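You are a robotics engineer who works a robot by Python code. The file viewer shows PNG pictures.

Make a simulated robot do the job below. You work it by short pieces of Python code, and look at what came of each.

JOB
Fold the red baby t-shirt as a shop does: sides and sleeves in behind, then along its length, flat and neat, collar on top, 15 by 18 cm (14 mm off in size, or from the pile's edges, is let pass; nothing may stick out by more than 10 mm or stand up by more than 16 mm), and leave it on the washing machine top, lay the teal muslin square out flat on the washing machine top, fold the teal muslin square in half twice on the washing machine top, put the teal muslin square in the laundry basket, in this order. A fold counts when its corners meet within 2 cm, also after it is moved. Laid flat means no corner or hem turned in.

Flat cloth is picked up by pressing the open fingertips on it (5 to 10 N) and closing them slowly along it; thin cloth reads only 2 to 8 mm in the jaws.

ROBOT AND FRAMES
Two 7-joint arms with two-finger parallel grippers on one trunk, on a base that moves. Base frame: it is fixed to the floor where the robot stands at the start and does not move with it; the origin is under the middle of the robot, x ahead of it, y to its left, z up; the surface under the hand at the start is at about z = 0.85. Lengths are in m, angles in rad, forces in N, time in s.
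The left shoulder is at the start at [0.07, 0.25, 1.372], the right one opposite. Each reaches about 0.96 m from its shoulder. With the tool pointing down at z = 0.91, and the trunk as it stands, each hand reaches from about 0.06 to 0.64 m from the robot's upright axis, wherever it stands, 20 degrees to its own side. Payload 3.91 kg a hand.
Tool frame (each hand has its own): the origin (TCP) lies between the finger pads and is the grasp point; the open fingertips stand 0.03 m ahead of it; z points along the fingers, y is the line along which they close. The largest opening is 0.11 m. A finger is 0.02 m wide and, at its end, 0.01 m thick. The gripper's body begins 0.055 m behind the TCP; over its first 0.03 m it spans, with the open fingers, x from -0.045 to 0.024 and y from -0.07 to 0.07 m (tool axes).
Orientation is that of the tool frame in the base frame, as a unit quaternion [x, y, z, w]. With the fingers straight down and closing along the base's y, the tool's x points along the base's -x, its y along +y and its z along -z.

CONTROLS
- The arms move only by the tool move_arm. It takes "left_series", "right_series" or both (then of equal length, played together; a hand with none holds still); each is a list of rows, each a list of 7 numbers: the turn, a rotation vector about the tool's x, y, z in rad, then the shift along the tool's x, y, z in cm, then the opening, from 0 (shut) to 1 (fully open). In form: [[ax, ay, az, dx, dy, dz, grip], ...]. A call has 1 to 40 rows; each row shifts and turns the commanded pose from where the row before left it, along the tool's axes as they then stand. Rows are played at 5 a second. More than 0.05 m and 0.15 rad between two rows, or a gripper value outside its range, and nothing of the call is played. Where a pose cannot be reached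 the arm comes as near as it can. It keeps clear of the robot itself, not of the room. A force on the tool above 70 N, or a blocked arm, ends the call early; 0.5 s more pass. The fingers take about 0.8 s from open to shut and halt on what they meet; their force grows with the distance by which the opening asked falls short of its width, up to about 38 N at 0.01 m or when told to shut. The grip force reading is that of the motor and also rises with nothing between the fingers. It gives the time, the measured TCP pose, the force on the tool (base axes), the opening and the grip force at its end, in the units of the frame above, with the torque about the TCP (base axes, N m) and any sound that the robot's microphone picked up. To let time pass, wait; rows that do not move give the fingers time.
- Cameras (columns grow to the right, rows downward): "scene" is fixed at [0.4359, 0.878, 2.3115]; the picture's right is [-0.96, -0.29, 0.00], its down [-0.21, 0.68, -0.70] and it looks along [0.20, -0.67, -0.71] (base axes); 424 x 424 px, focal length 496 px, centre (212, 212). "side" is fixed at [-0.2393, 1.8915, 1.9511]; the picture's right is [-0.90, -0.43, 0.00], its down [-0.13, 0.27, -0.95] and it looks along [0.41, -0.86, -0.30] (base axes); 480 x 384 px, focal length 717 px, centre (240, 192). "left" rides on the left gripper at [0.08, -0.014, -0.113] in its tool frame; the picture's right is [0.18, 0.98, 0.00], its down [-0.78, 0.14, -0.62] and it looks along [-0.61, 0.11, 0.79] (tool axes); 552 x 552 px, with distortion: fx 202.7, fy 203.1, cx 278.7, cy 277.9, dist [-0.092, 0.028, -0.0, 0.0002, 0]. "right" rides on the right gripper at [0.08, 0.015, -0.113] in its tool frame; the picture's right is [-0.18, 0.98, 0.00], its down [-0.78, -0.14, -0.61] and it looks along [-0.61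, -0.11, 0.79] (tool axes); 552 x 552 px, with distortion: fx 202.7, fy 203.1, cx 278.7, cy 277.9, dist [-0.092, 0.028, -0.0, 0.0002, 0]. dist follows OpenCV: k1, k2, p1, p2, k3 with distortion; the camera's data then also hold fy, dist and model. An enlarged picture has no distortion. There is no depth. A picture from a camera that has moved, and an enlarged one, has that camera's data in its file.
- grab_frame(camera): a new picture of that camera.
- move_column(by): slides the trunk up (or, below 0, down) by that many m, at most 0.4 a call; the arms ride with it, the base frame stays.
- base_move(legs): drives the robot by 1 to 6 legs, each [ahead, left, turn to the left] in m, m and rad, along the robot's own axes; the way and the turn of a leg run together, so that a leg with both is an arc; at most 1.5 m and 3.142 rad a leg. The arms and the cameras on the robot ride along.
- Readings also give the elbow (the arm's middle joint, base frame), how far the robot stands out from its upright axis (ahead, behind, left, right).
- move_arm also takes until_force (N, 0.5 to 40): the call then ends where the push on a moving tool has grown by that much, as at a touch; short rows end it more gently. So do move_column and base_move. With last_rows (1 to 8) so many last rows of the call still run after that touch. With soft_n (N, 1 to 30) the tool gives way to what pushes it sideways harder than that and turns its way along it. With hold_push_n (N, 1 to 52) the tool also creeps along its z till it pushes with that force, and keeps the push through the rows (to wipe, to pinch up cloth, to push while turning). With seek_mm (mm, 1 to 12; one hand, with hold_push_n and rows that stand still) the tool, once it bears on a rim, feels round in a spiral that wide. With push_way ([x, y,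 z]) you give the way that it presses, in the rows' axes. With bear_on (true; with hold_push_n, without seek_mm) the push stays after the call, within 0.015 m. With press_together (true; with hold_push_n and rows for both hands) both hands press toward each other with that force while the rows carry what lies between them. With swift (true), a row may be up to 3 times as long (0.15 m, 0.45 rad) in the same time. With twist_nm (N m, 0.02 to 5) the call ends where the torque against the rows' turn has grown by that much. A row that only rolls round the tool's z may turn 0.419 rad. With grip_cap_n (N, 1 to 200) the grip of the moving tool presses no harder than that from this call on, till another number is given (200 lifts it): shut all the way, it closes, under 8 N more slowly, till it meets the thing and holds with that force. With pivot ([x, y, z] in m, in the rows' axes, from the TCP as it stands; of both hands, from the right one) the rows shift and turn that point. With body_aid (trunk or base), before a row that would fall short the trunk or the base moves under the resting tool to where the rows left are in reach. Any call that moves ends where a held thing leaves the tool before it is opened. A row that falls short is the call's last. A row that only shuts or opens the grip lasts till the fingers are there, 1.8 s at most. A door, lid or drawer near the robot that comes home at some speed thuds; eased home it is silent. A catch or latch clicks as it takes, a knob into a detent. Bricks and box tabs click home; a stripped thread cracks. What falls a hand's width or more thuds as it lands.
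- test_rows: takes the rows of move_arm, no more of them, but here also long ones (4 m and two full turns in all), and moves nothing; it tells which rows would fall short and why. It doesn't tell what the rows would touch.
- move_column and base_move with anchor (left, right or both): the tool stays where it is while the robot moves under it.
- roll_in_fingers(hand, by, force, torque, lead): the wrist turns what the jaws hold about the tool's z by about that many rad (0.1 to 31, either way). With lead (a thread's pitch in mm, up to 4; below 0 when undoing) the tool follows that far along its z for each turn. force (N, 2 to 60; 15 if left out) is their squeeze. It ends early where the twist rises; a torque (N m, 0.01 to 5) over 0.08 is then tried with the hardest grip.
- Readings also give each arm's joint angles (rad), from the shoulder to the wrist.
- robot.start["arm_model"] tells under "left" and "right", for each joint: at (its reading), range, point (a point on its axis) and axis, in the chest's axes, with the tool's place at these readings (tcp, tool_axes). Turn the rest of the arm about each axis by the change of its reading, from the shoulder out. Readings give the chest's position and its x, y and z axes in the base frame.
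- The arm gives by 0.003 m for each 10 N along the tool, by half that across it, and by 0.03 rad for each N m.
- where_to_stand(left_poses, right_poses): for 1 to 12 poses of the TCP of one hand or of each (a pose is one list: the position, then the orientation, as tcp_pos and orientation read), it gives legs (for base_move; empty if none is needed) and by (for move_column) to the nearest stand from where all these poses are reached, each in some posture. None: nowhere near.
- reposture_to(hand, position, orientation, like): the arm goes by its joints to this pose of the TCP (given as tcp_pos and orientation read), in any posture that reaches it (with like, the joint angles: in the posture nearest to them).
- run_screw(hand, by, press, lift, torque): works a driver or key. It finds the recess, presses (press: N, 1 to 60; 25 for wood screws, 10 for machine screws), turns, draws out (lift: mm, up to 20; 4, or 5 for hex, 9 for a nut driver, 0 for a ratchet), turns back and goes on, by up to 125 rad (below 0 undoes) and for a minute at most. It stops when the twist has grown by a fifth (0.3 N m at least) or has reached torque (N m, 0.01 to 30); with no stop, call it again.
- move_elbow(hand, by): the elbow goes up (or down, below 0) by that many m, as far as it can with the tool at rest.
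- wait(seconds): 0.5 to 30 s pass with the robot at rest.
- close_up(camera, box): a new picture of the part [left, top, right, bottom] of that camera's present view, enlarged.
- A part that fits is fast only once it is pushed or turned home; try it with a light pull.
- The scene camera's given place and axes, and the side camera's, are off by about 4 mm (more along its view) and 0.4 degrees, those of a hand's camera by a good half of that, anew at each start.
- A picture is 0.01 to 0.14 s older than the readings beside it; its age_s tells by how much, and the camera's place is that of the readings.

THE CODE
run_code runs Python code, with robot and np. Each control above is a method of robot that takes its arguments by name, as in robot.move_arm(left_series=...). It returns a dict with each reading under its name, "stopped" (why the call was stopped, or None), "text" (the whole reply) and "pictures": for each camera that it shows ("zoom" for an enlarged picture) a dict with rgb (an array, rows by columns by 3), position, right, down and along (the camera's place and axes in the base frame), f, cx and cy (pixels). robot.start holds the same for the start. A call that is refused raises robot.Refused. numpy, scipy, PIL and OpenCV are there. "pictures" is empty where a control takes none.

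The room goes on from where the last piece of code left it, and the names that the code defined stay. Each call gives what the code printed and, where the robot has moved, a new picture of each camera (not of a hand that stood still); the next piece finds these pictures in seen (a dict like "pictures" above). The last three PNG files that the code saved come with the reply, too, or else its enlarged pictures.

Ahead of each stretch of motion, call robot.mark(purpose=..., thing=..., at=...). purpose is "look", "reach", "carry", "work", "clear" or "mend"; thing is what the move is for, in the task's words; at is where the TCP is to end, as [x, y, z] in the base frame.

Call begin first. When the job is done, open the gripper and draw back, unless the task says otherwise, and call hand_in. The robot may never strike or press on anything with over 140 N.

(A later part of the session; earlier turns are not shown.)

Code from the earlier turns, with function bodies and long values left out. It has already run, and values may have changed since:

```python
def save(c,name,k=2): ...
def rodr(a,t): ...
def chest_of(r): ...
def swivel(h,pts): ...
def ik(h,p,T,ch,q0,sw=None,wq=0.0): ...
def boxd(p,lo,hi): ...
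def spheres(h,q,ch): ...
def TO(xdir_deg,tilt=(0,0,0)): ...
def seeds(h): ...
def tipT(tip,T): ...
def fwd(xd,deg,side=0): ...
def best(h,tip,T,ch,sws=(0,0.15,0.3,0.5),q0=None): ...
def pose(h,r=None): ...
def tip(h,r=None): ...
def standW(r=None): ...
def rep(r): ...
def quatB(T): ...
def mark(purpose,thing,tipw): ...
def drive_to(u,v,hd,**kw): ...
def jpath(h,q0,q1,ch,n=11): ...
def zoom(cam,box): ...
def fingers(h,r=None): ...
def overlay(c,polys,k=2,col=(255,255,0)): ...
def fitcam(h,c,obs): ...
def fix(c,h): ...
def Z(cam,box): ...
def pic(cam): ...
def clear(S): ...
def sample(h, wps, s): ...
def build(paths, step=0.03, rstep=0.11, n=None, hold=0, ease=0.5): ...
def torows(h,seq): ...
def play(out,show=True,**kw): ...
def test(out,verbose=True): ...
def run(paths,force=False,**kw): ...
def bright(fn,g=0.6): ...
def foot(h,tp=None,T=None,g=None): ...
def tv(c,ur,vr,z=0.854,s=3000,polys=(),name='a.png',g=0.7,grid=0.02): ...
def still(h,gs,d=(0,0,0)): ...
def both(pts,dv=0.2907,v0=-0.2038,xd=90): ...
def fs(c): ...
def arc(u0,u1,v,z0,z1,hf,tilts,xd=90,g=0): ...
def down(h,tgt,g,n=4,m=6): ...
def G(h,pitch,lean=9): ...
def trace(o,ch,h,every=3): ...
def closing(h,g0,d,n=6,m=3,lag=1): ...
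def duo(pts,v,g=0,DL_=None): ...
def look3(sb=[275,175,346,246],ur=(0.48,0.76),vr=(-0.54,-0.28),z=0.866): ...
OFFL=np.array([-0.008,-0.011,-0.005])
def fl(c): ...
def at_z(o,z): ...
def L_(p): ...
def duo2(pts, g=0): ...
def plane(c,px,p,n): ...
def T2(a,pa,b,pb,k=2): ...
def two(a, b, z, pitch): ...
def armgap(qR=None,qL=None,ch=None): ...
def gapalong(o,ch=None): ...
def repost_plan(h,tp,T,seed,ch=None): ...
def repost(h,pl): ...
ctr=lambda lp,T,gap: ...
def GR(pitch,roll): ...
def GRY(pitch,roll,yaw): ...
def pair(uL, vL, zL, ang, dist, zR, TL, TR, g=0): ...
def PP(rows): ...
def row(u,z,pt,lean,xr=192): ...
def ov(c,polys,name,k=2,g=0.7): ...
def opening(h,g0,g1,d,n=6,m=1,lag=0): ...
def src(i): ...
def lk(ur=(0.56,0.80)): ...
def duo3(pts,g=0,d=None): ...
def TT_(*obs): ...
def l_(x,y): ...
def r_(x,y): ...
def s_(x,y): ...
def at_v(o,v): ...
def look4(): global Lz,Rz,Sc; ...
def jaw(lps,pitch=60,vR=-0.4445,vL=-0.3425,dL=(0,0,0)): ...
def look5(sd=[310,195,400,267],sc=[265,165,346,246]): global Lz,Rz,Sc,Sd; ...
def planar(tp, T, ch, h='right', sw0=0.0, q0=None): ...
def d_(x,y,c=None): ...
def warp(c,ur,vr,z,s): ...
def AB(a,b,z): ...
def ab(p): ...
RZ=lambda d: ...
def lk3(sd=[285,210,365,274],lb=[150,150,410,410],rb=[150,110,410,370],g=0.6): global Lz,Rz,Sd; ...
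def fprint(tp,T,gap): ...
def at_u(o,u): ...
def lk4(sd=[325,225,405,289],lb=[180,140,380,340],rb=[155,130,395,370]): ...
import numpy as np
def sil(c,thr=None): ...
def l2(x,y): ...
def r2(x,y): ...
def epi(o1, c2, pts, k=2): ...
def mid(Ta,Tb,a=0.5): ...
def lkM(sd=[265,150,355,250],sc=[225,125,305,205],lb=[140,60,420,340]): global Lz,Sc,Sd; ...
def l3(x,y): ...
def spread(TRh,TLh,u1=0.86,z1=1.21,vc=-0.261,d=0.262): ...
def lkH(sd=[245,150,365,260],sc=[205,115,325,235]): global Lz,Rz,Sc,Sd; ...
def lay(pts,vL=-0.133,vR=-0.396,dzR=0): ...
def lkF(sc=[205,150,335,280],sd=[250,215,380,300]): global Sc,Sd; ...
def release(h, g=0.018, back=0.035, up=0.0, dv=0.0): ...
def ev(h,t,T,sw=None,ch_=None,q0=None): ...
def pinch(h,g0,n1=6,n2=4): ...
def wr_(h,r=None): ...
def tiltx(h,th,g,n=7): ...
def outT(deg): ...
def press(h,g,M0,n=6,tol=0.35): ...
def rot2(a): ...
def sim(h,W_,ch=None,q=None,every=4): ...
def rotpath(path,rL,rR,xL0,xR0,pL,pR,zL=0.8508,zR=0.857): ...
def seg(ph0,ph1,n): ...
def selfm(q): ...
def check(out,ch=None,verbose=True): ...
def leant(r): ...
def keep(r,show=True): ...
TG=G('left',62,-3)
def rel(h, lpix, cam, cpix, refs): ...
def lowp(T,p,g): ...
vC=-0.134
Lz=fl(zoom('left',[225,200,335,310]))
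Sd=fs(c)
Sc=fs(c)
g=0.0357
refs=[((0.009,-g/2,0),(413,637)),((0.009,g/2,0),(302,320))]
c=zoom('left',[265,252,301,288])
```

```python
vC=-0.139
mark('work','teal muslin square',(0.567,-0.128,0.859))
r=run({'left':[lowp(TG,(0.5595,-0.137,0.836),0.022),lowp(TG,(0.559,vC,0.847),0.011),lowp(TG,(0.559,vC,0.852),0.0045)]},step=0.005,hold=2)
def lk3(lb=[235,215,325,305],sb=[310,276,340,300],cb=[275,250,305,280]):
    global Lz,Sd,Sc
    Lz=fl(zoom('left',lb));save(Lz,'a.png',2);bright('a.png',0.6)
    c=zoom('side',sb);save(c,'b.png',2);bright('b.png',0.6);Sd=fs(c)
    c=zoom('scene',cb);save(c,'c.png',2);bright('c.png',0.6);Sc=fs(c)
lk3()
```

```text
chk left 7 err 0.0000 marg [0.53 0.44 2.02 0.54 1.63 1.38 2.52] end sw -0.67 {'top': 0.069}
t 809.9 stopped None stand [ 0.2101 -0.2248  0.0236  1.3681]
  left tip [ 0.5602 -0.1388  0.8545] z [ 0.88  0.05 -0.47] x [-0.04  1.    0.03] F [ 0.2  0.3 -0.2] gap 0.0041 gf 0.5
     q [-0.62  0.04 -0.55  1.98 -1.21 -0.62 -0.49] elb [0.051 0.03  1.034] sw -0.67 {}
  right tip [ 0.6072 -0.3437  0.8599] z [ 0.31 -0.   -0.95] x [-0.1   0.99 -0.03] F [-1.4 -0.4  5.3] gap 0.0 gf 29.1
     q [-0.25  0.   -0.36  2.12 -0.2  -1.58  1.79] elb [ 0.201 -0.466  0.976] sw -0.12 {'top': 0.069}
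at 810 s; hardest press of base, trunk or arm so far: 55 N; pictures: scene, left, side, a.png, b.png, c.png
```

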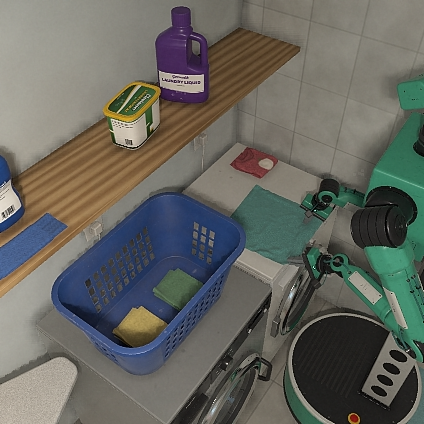

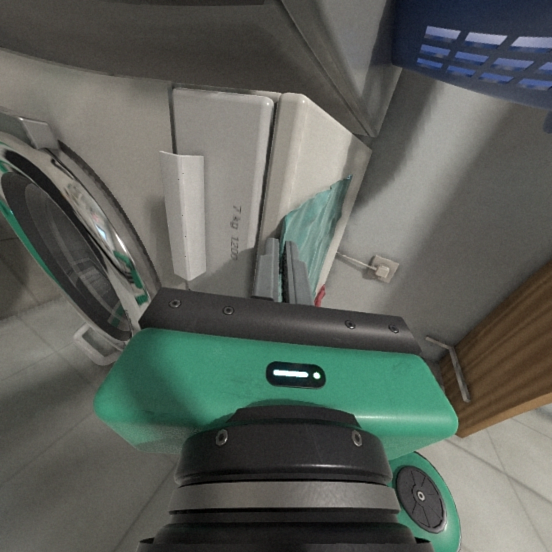

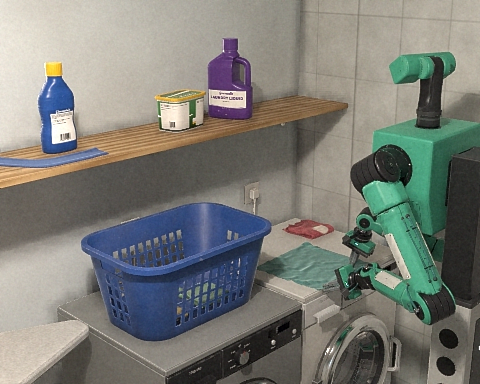

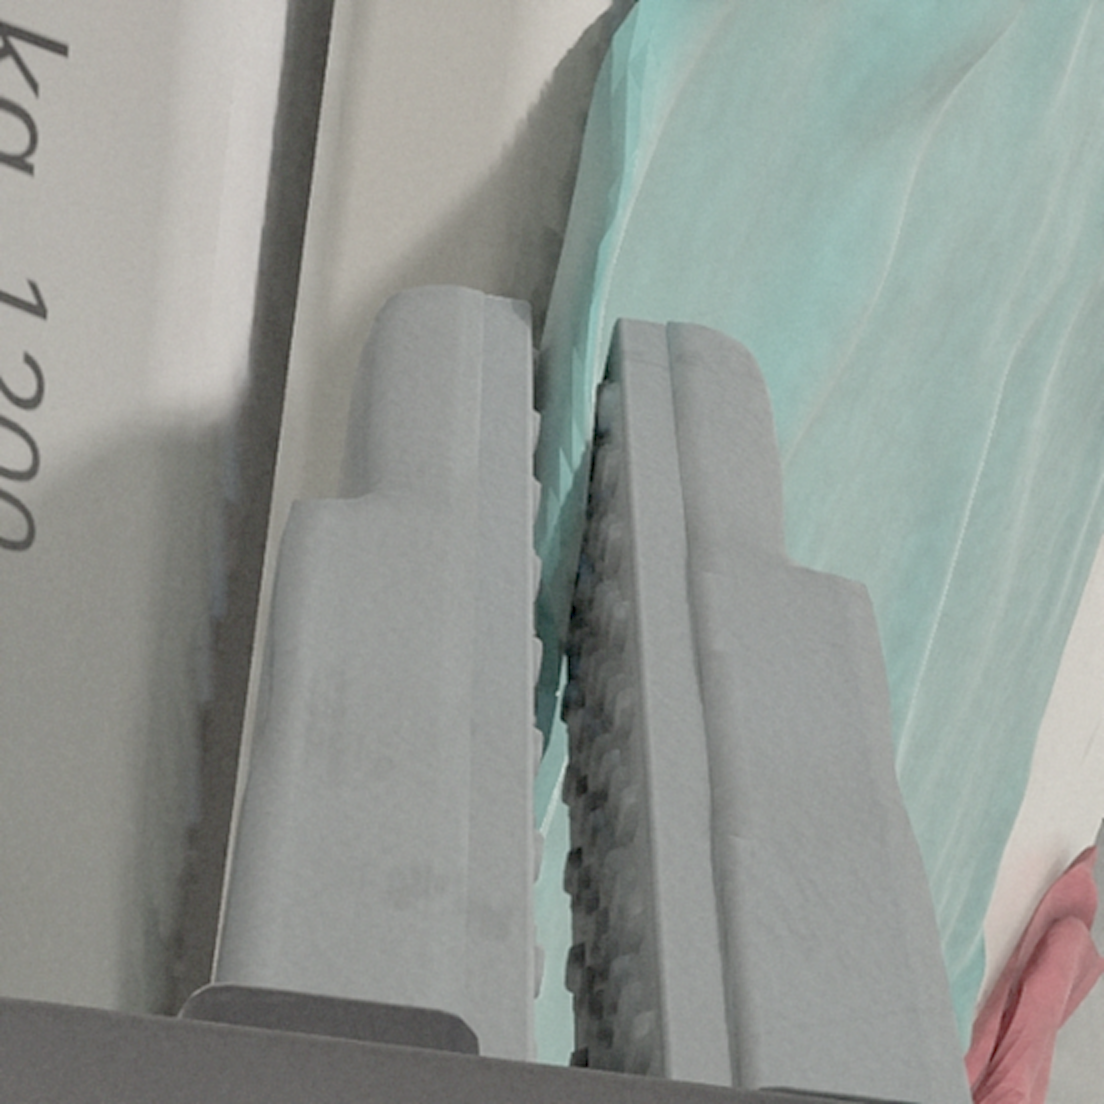

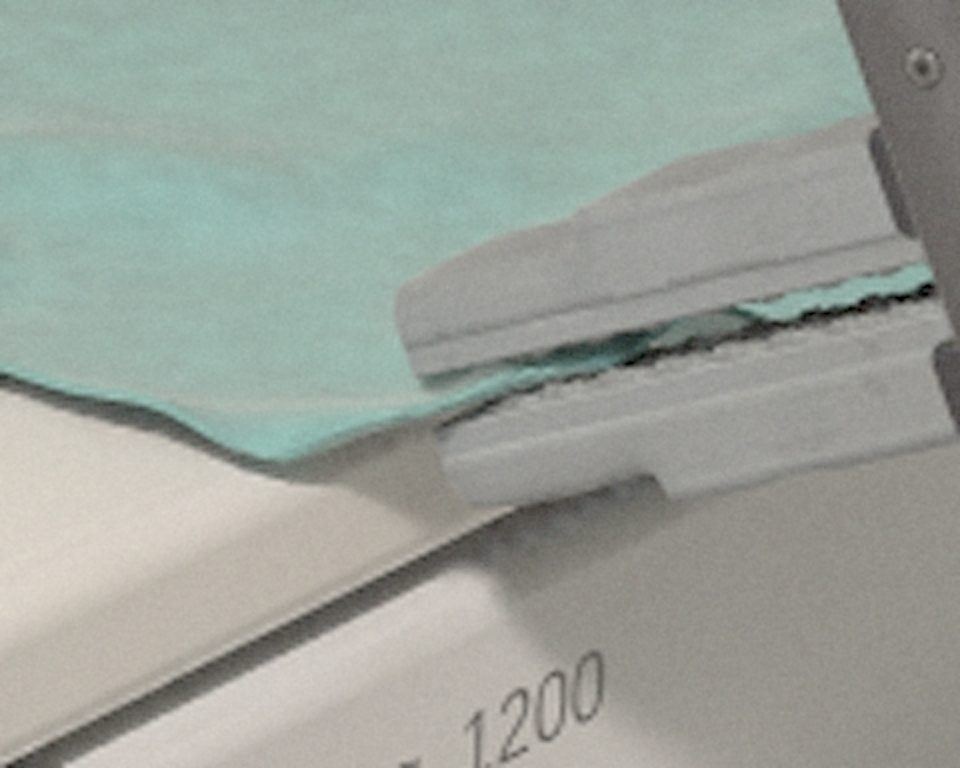

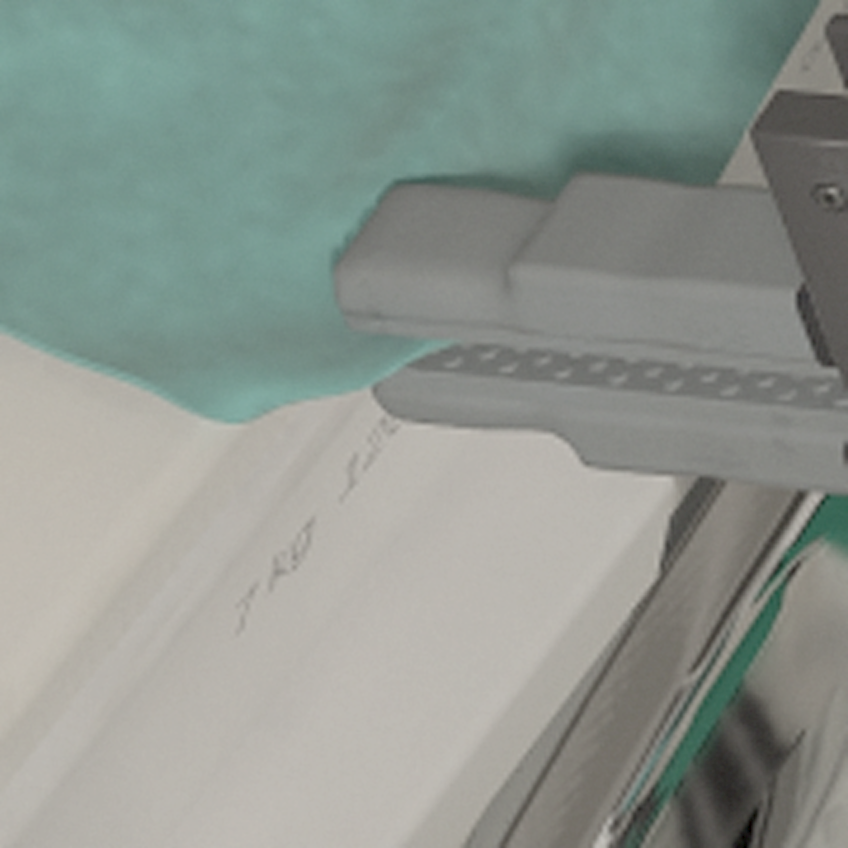

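```python
t0=tip('left')
r=run({'left':[(t0+[-0.012,0.014,0.001],TG,0.0045)]},step=0.003,hold=1)
lk3()
```

```text
chk left 9 err 0.0000 marg [0.5  0.44 2.02 0.51 1.64 1.38 2.5 ] end sw -0.69 {}
t 811.8 stopped None stand [ 0.2101 -0.2248  0.0236  1.3681]
  left tip [ 0.5481 -0.125   0.8553] z [ 0.88  0.06 -0.47] x [-0.05  1.    0.03] F [ 0.9 -0.7  0.4] gap 0.0041 gf 0.9
     q [-0.66  0.07 -0.54  2.   -1.23 -0.61 -0.46] elb [0.04  0.039 1.042] sw -0.70 {}
  right tip [ 0.6071 -0.3439  0.8599] z [ 0.31 -0.   -0.95] x [-0.1   0.99 -0.03] F [-1.2  0.3  5.7] gap 0.0 gf 29.3
     q [-0.25  0.   -0.36  2.12 -0.2  -1.58  1.79] elb [ 0.201 -0.466  0.976] sw -0.12 {'wall': 0.08, 'top': 0.069}
at 812 s; hardest press of base, trunk or arm so far: 55 N; pictures: scene, left, side, a.png, b.png, c.png
```

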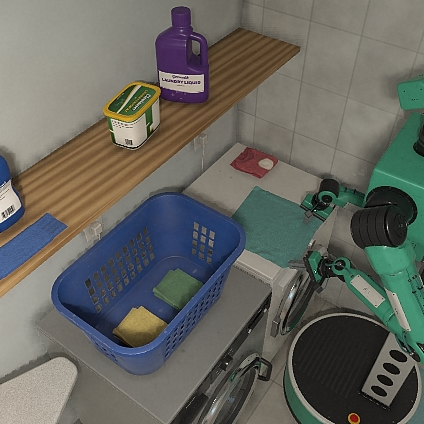

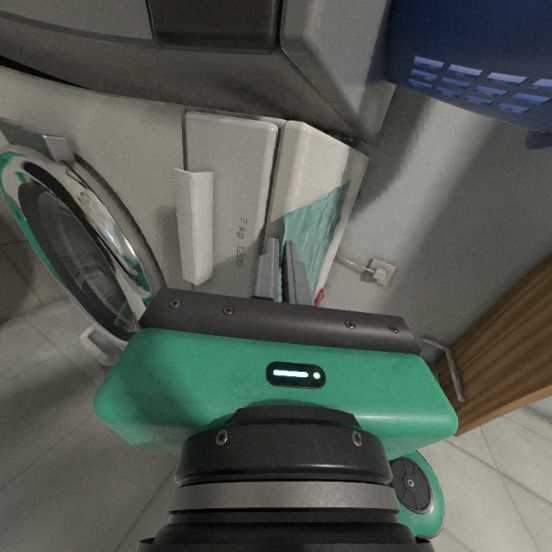

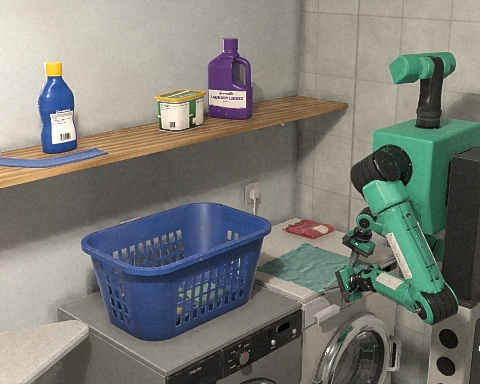

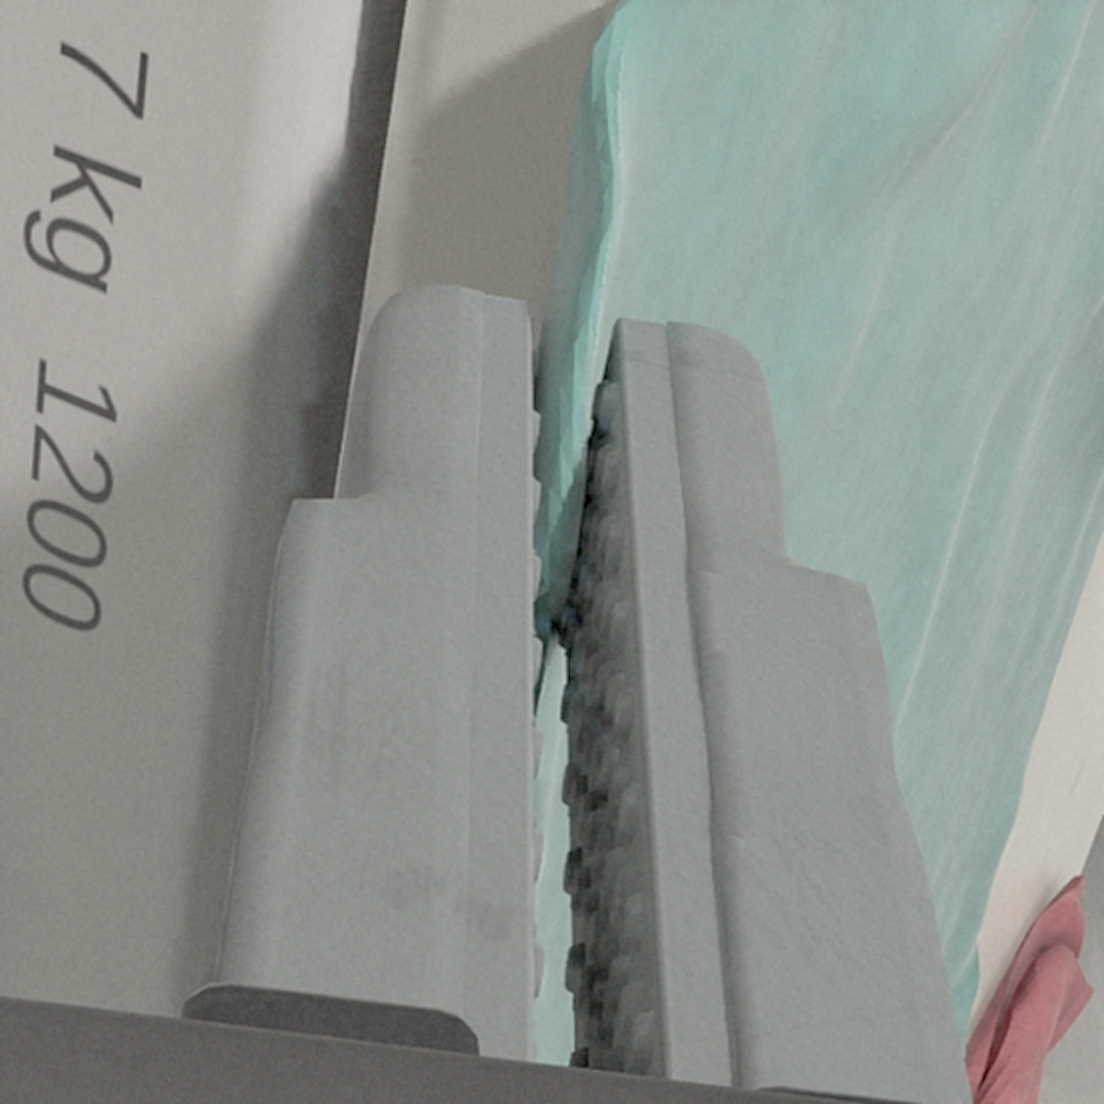

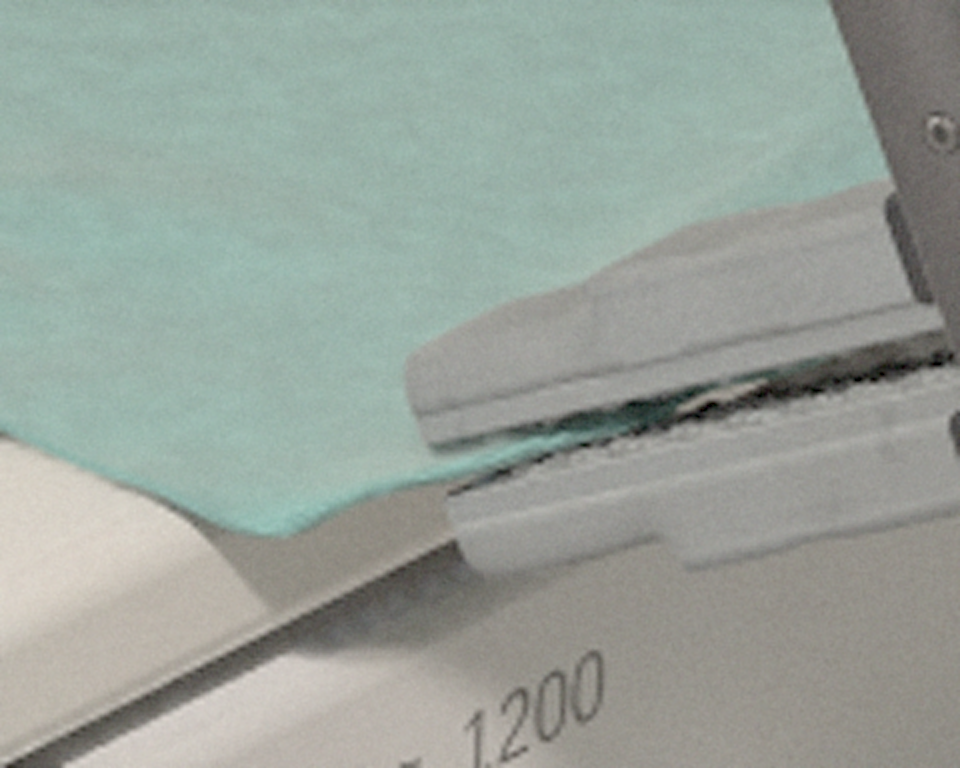

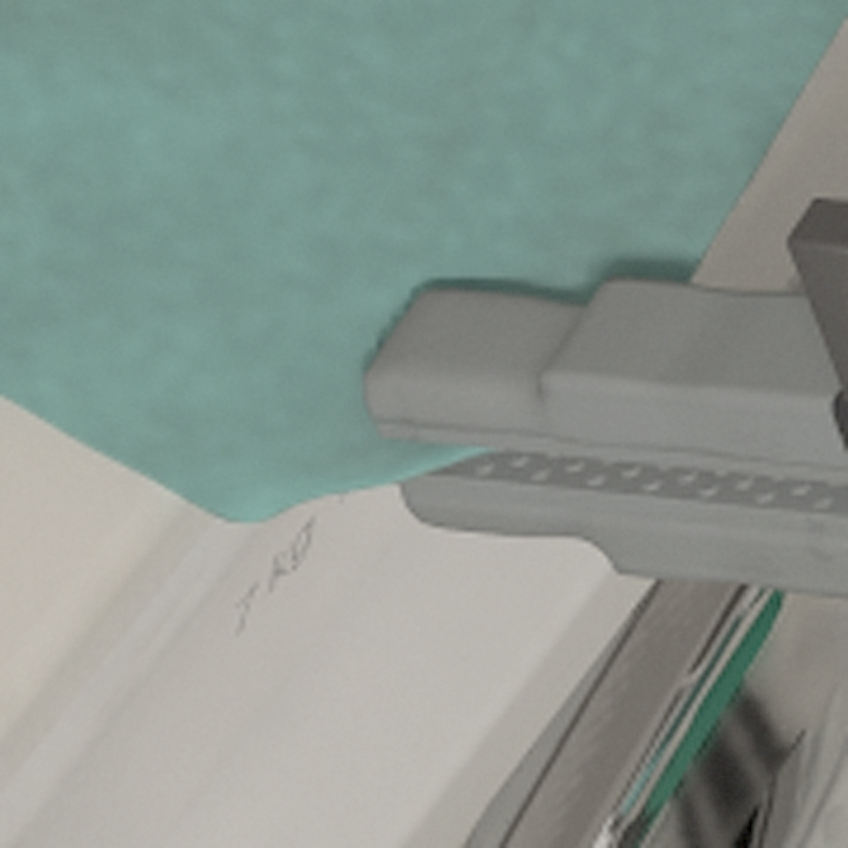

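```python
_=tv(Sc,(0.51,0.62),(-0.19,-0.06),z=0.860,s=7000,name='a.png',g=0.6,grid=0.01,polys=[[(tip('left')-OFFL)[:2]+d for d in ([0,0.01],[0,-0.01],[-0.03,-0.01],[-0.03,0.01])]])
c2=zoom('scene',[205,150,345,290]);_=tv(fs(c2),(0.50,0.95),(-0.50,-0.04),z=0.857,s=2000,name='c.png')
```

```text
at 812 s; hardest press of base, trunk or arm so far: 55 N; pictures: a.png, c.png
```

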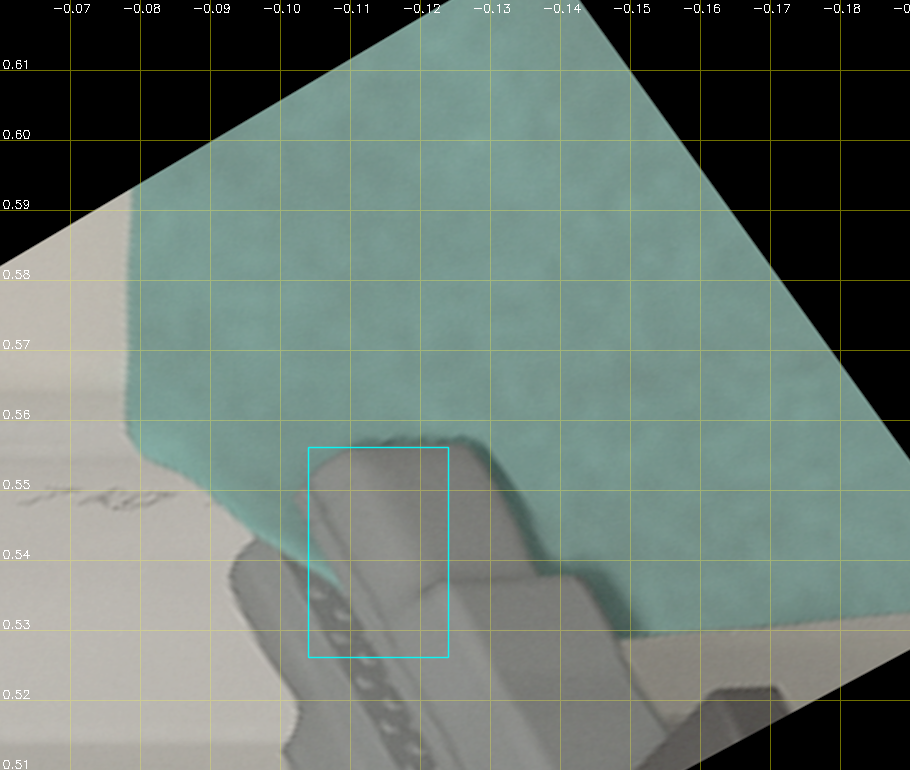

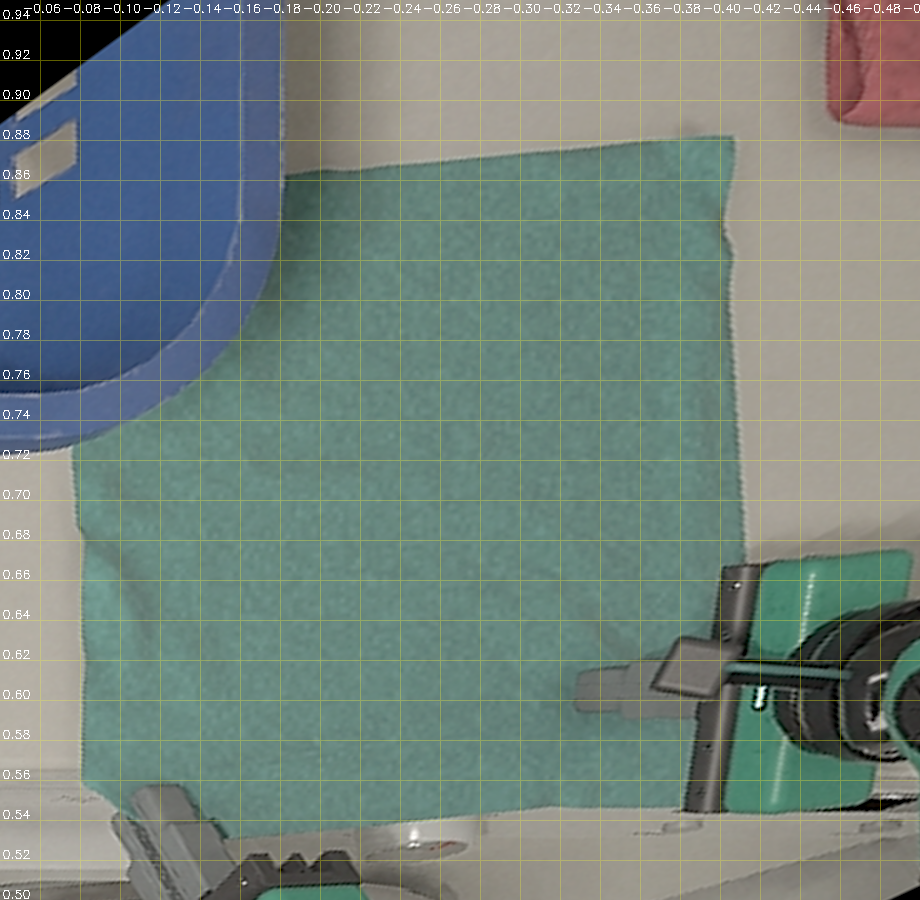

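```python
tr=tip('right');PIN=np.array([0.715,-0.245,0.858])
mark('work','teal muslin square',PIN)
r=run({'right':[(tr+[0.003,0.002,0.014],fwd(96,17),0),(PIN+[-0.02,-0.018,0.02],fwd(104,10),0),(PIN+[0,0,0.005],fwd(108,7),0)]},step=0.025)
if r:
    r=play({'right':still('right',[0]*6)},hold_push_n=7)
    lk3()
```

```text
chk right 8 err 0.0000 marg [0.93 0.23 2.16 0.38 2.67 0.22 1.22] end sw -0.10 {}
  chest margin right -0.05 (start 0.12)
NOT PLAYED
at 812 s; hardest press of base, trunk or arm so far: 55 N; pictures: scene, side
```

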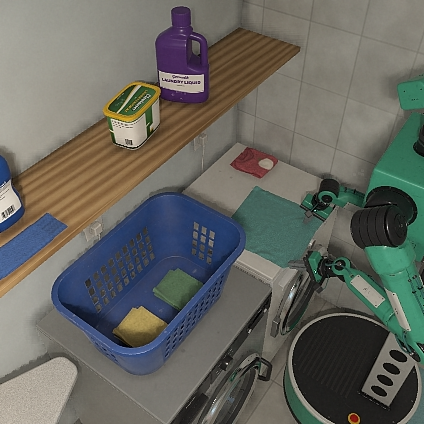

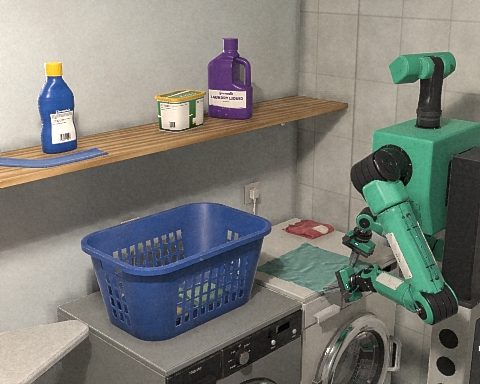

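```python
def handgap(tl,Tl,tr,Tr):
    def S(t,T):
        p=tipT(t,T);return [(p+T@np.array(l),r) for l,r in [((0,0,-0.135),0.05),((0,0,-0.19),0.05),((-0.01,0.04,-0.085),0.042),((-0.01,-0.04,-0.085),0.042),((0.085,0,-0.12),0.03),((0,0,0.015),0.014),((0,0,-0.02),0.018)]]
    return min(np.linalg.norm(a-b)-ra-rb for a,ra in S(np.array(tl)-OFFL,Tl) for b,rb in S(np.array(tr),Tr))
for PIN,T in [((0.645,-0.175,0.86),fwd(110,8,25)),((0.655,-0.18,0.86),fwd(120,8,22)),((0.665,-0.19,0.86),fwd(130,8,20))]:
    sim('right',[(tr+[0.003,0.002,0.014],fwd(96,17),0),(np.array(PIN),T,0)]);print('gap',handgap(tip('left'),TG,PIN,T))
```

```text
right [ 0.61  -0.342  0.874] e0.0000 [-0.22 -0.01 -0.35  2.13 -0.19 -1.64  1.78] mg 0.36@5 sw -0.12 {}
right [ 0.645 -0.175  0.86 ] e0.0000 [-0.05 -0.17 -0.38  1.84  0.17 -1.56  1.62] mg 0.23@1 sw -0.23 {'top': 0.054}
gap 0.07345475863375739
right [ 0.61  -0.342  0.874] e0.0000 [-0.22 -0.01 -0.35  2.13 -0.19 -1.64  1.78] mg 0.36@5 sw -0.12 {}
right [ 0.655 -0.18   0.86 ] e0.0000 [-0.   -0.13 -0.43  1.82  0.17 -1.57  1.51] mg 0.28@1 sw -0.14 {'top': 0.056}
gap 0.06892775484897254
right [ 0.61  -0.342  0.874] e0.0000 [-0.22 -0.01 -0.35  2.13 -0.19 -1.64  1.78] mg 0.36@5 sw -0.12 {}
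right [ 0.665 -0.19   0.86 ] e0.0000 [ 0.05 -0.07 -0.47  1.8   0.2  -1.59  1.39] mg 0.33@1 sw -0.05 {'top': 0.057}
gap 0.06868929214351258
at 812 s; hardest press of base, trunk or arm so far: 55 N; pictures: none, as the robot has not moved
```

```python
PIN=np.array([0.662,-0.188,0.860]);TP=fwd(132,8,20)
mark('work','teal muslin square',PIN)
r=run({'right':[(tr+[0.003,0.002,0.014],fwd(99,17,1),0),(PIN+[-0.012,-0.03,0.02],fwd(126,10,17),0),(PIN+[0,-0.002,0.006],TP,0)]},step=0.025)
if r:
    r=play({'right':still('right',[0]*7)},hold_push_n=7)
    lk3(cb=[265,240,305,280])
```

```text
chk right 9 err 0.0000 marg [0.93 0.34 2.09 0.38 2.66 0.35 1.26] end sw -0.04 {'top': 0.063}
  chest margin right 0.06 (start 0.12)
t 814.6 stopped None stand [ 0.2101 -0.2248  0.0236  1.3679]
  left tip [ 0.5488 -0.1239  0.8553] z [ 0.88  0.06 -0.47] x [-0.05  1.    0.03] F [ 0.2 -0.3  0.1] gap 0.0041 gf 0.2
     q [-0.66  0.07 -0.53  2.   -1.23 -0.61 -0.46] elb [0.039 0.04  1.042] sw -0.70 {}
  right tip [ 0.6628 -0.1905  0.8645] z [ 0.14  0.34 -0.93] x [-0.68  0.72  0.16] F [0.3 0.4 0.4] gap 0.0 gf 29.3
     q [ 0.04 -0.07 -0.48  1.83  0.19 -1.6   1.38] elb [ 0.316 -0.435  0.971] sw -0.05 {'top': 0.063}
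t 816.2 stopped None stand [ 0.2101 -0.2248  0.0236  1.3678]
  left tip [ 0.5484 -0.124   0.8554] z [ 0.88  0.06 -0.47] x [-0.05  1.    0.03] F [ 0.2 -0.  -0.2] gap 0.0041 gf 0.3
     q [-0.66  0.07 -0.53  2.   -1.23 -0.61 -0.46] elb [0.039 0.04  1.042] sw -0.70 {}
  right tip [ 0.6638 -0.1895  0.8628] z [ 0.14  0.34 -0.93] x [-0.68  0.72  0.16] F [ 1.3 -0.3  8.6] gap 0.0 gf 29.3
     q [ 0.04 -0.07 -0.48  1.82  0.19 -1.59  1.37] elb [ 0.316 -0.433  0.971] sw -0.05 {'top': 0.061}
at 816 s; hardest press of base, trunk or arm so far: 55 N; pictures: scene, right, side, a.png, b.png, c.png
```

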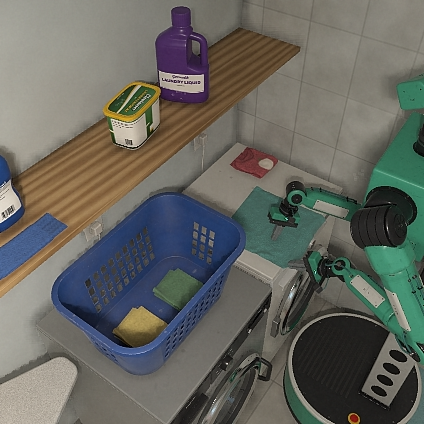

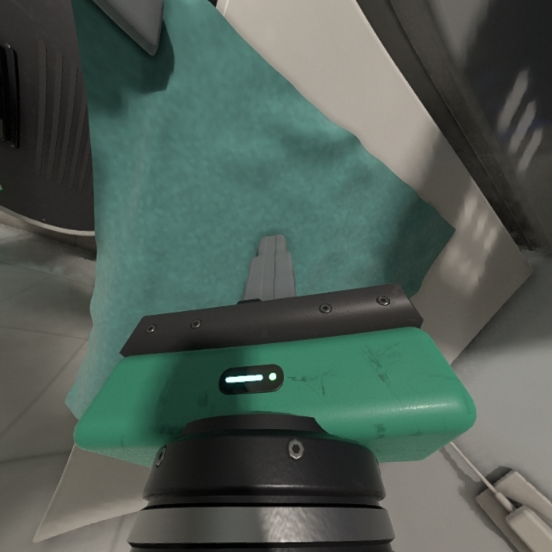

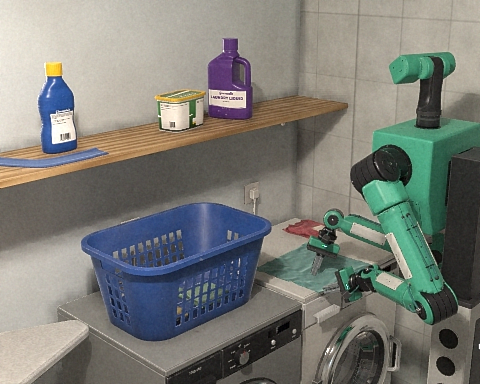

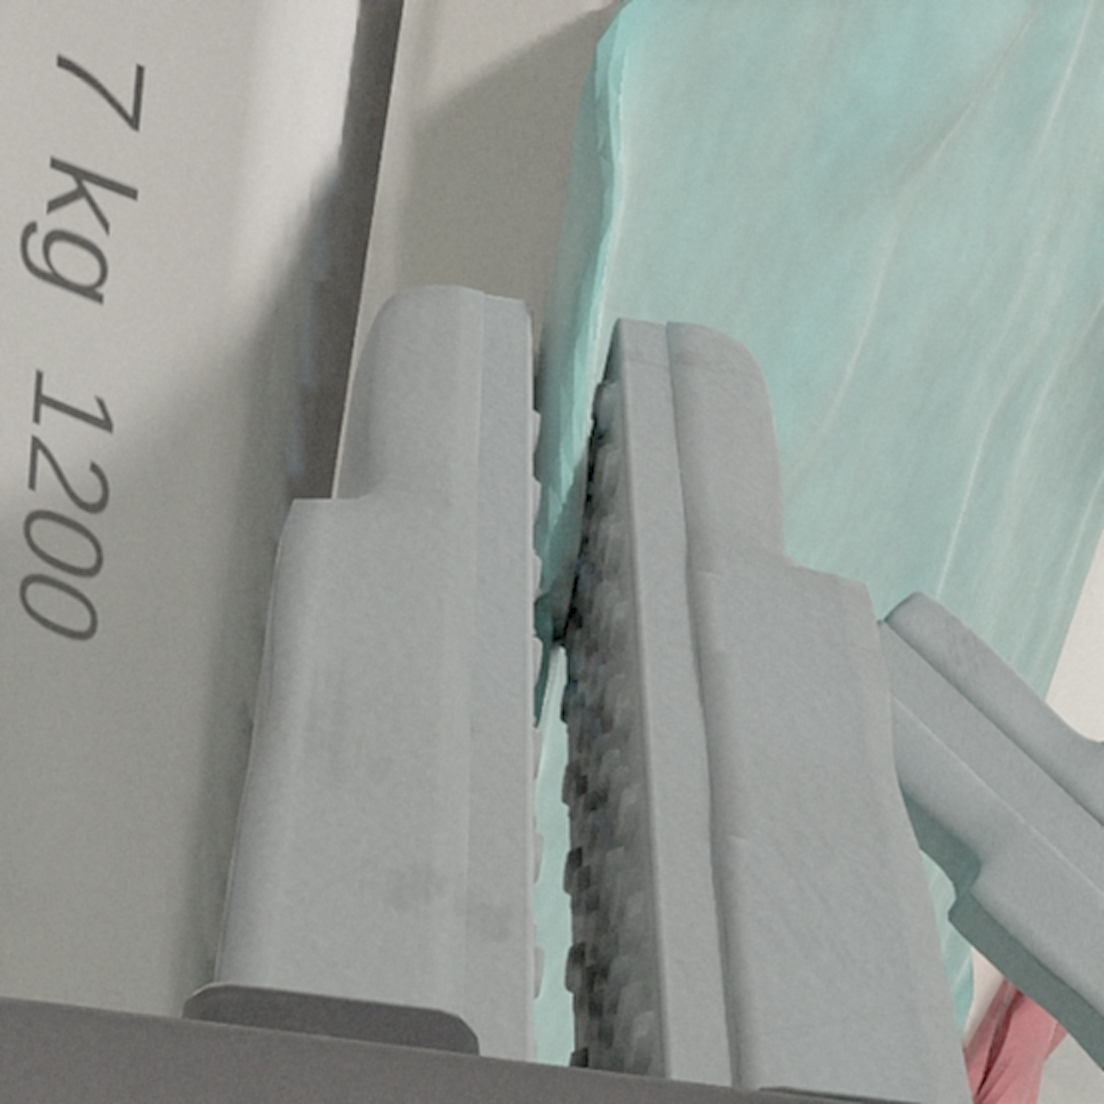

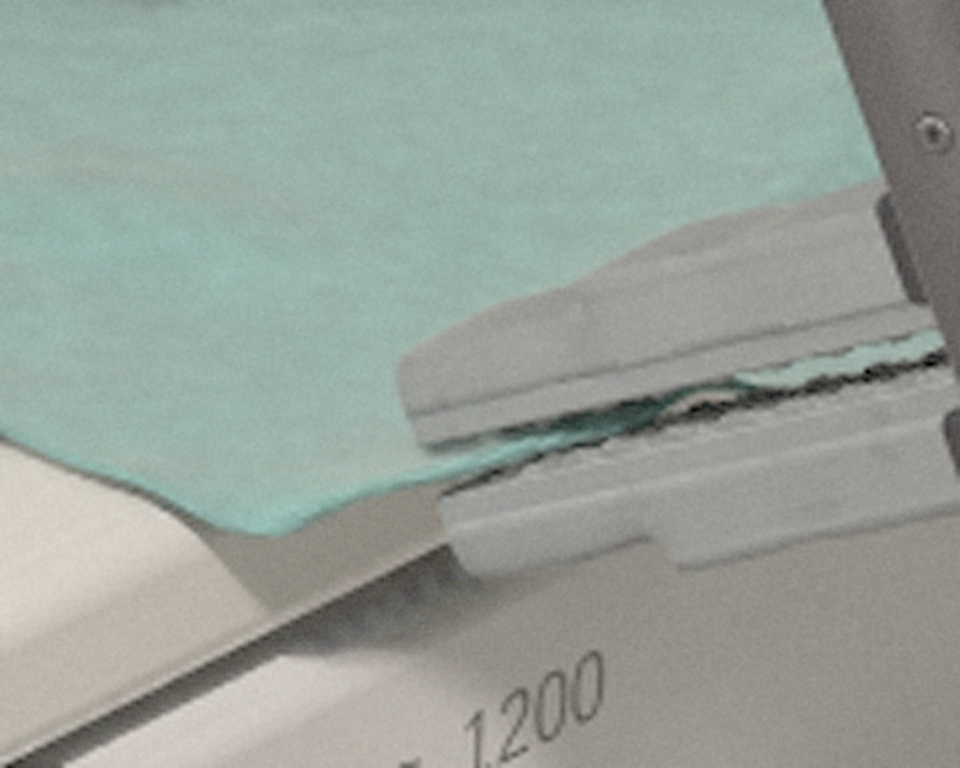

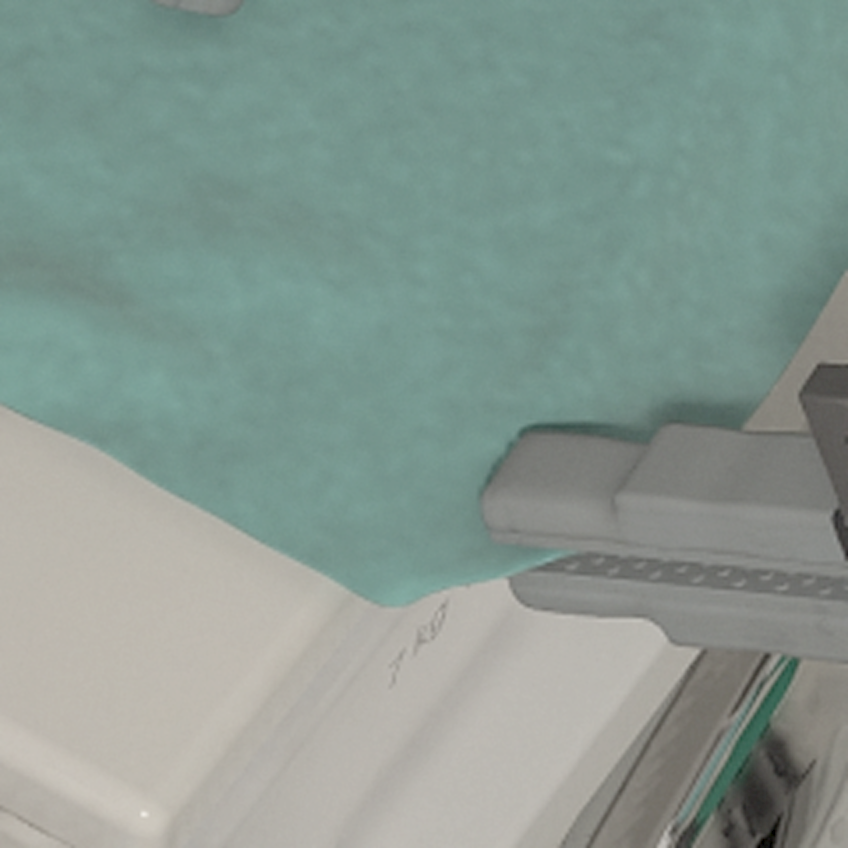

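```python
t0=tip('left');dn=np.array([-0.80,0.60,0])
mark('work','teal muslin square',t0-OFFL+0.025*dn)
r=run({'left':[(t0+0.025*dn+[0,0,0.002],TG,0.0045)]},step=0.003,hold=1)
lk3(sb=[305,274,345,306],cb=[270,245,310,285])
```

```text
chk left 12 err 0.0000 marg [0.44 0.47 2.03 0.48 1.61 1.39 2.54] end sw -0.75 {}
t 818.8 stopped None stand [ 0.2101 -0.2248  0.0236  1.3678]
  left tip [ 0.5286 -0.1093  0.8574] z [ 0.88  0.05 -0.47] x [-0.04  1.    0.02] F [ 0.2 -0.2  0.2] gap 0.0041 gf 0.0
     q [-0.72  0.11 -0.52  2.04 -1.26 -0.58 -0.4 ] elb [0.022 0.056 1.056] sw -0.76 {}
  right tip [ 0.6637 -0.1893  0.8628] z [ 0.14  0.34 -0.93] x [-0.68  0.72  0.16] F [ 0.9 -0.4  8.8] gap 0.0 gf 29.6
     q [ 0.04 -0.07 -0.48  1.82  0.19 -1.59  1.37] elb [ 0.316 -0.433  0.971] sw -0.05 {'top': 0.061}
at 819 s; hardest press of base, trunk or arm so far: 55 N; pictures: scene, left, side, a.png, b.png, c.png
```

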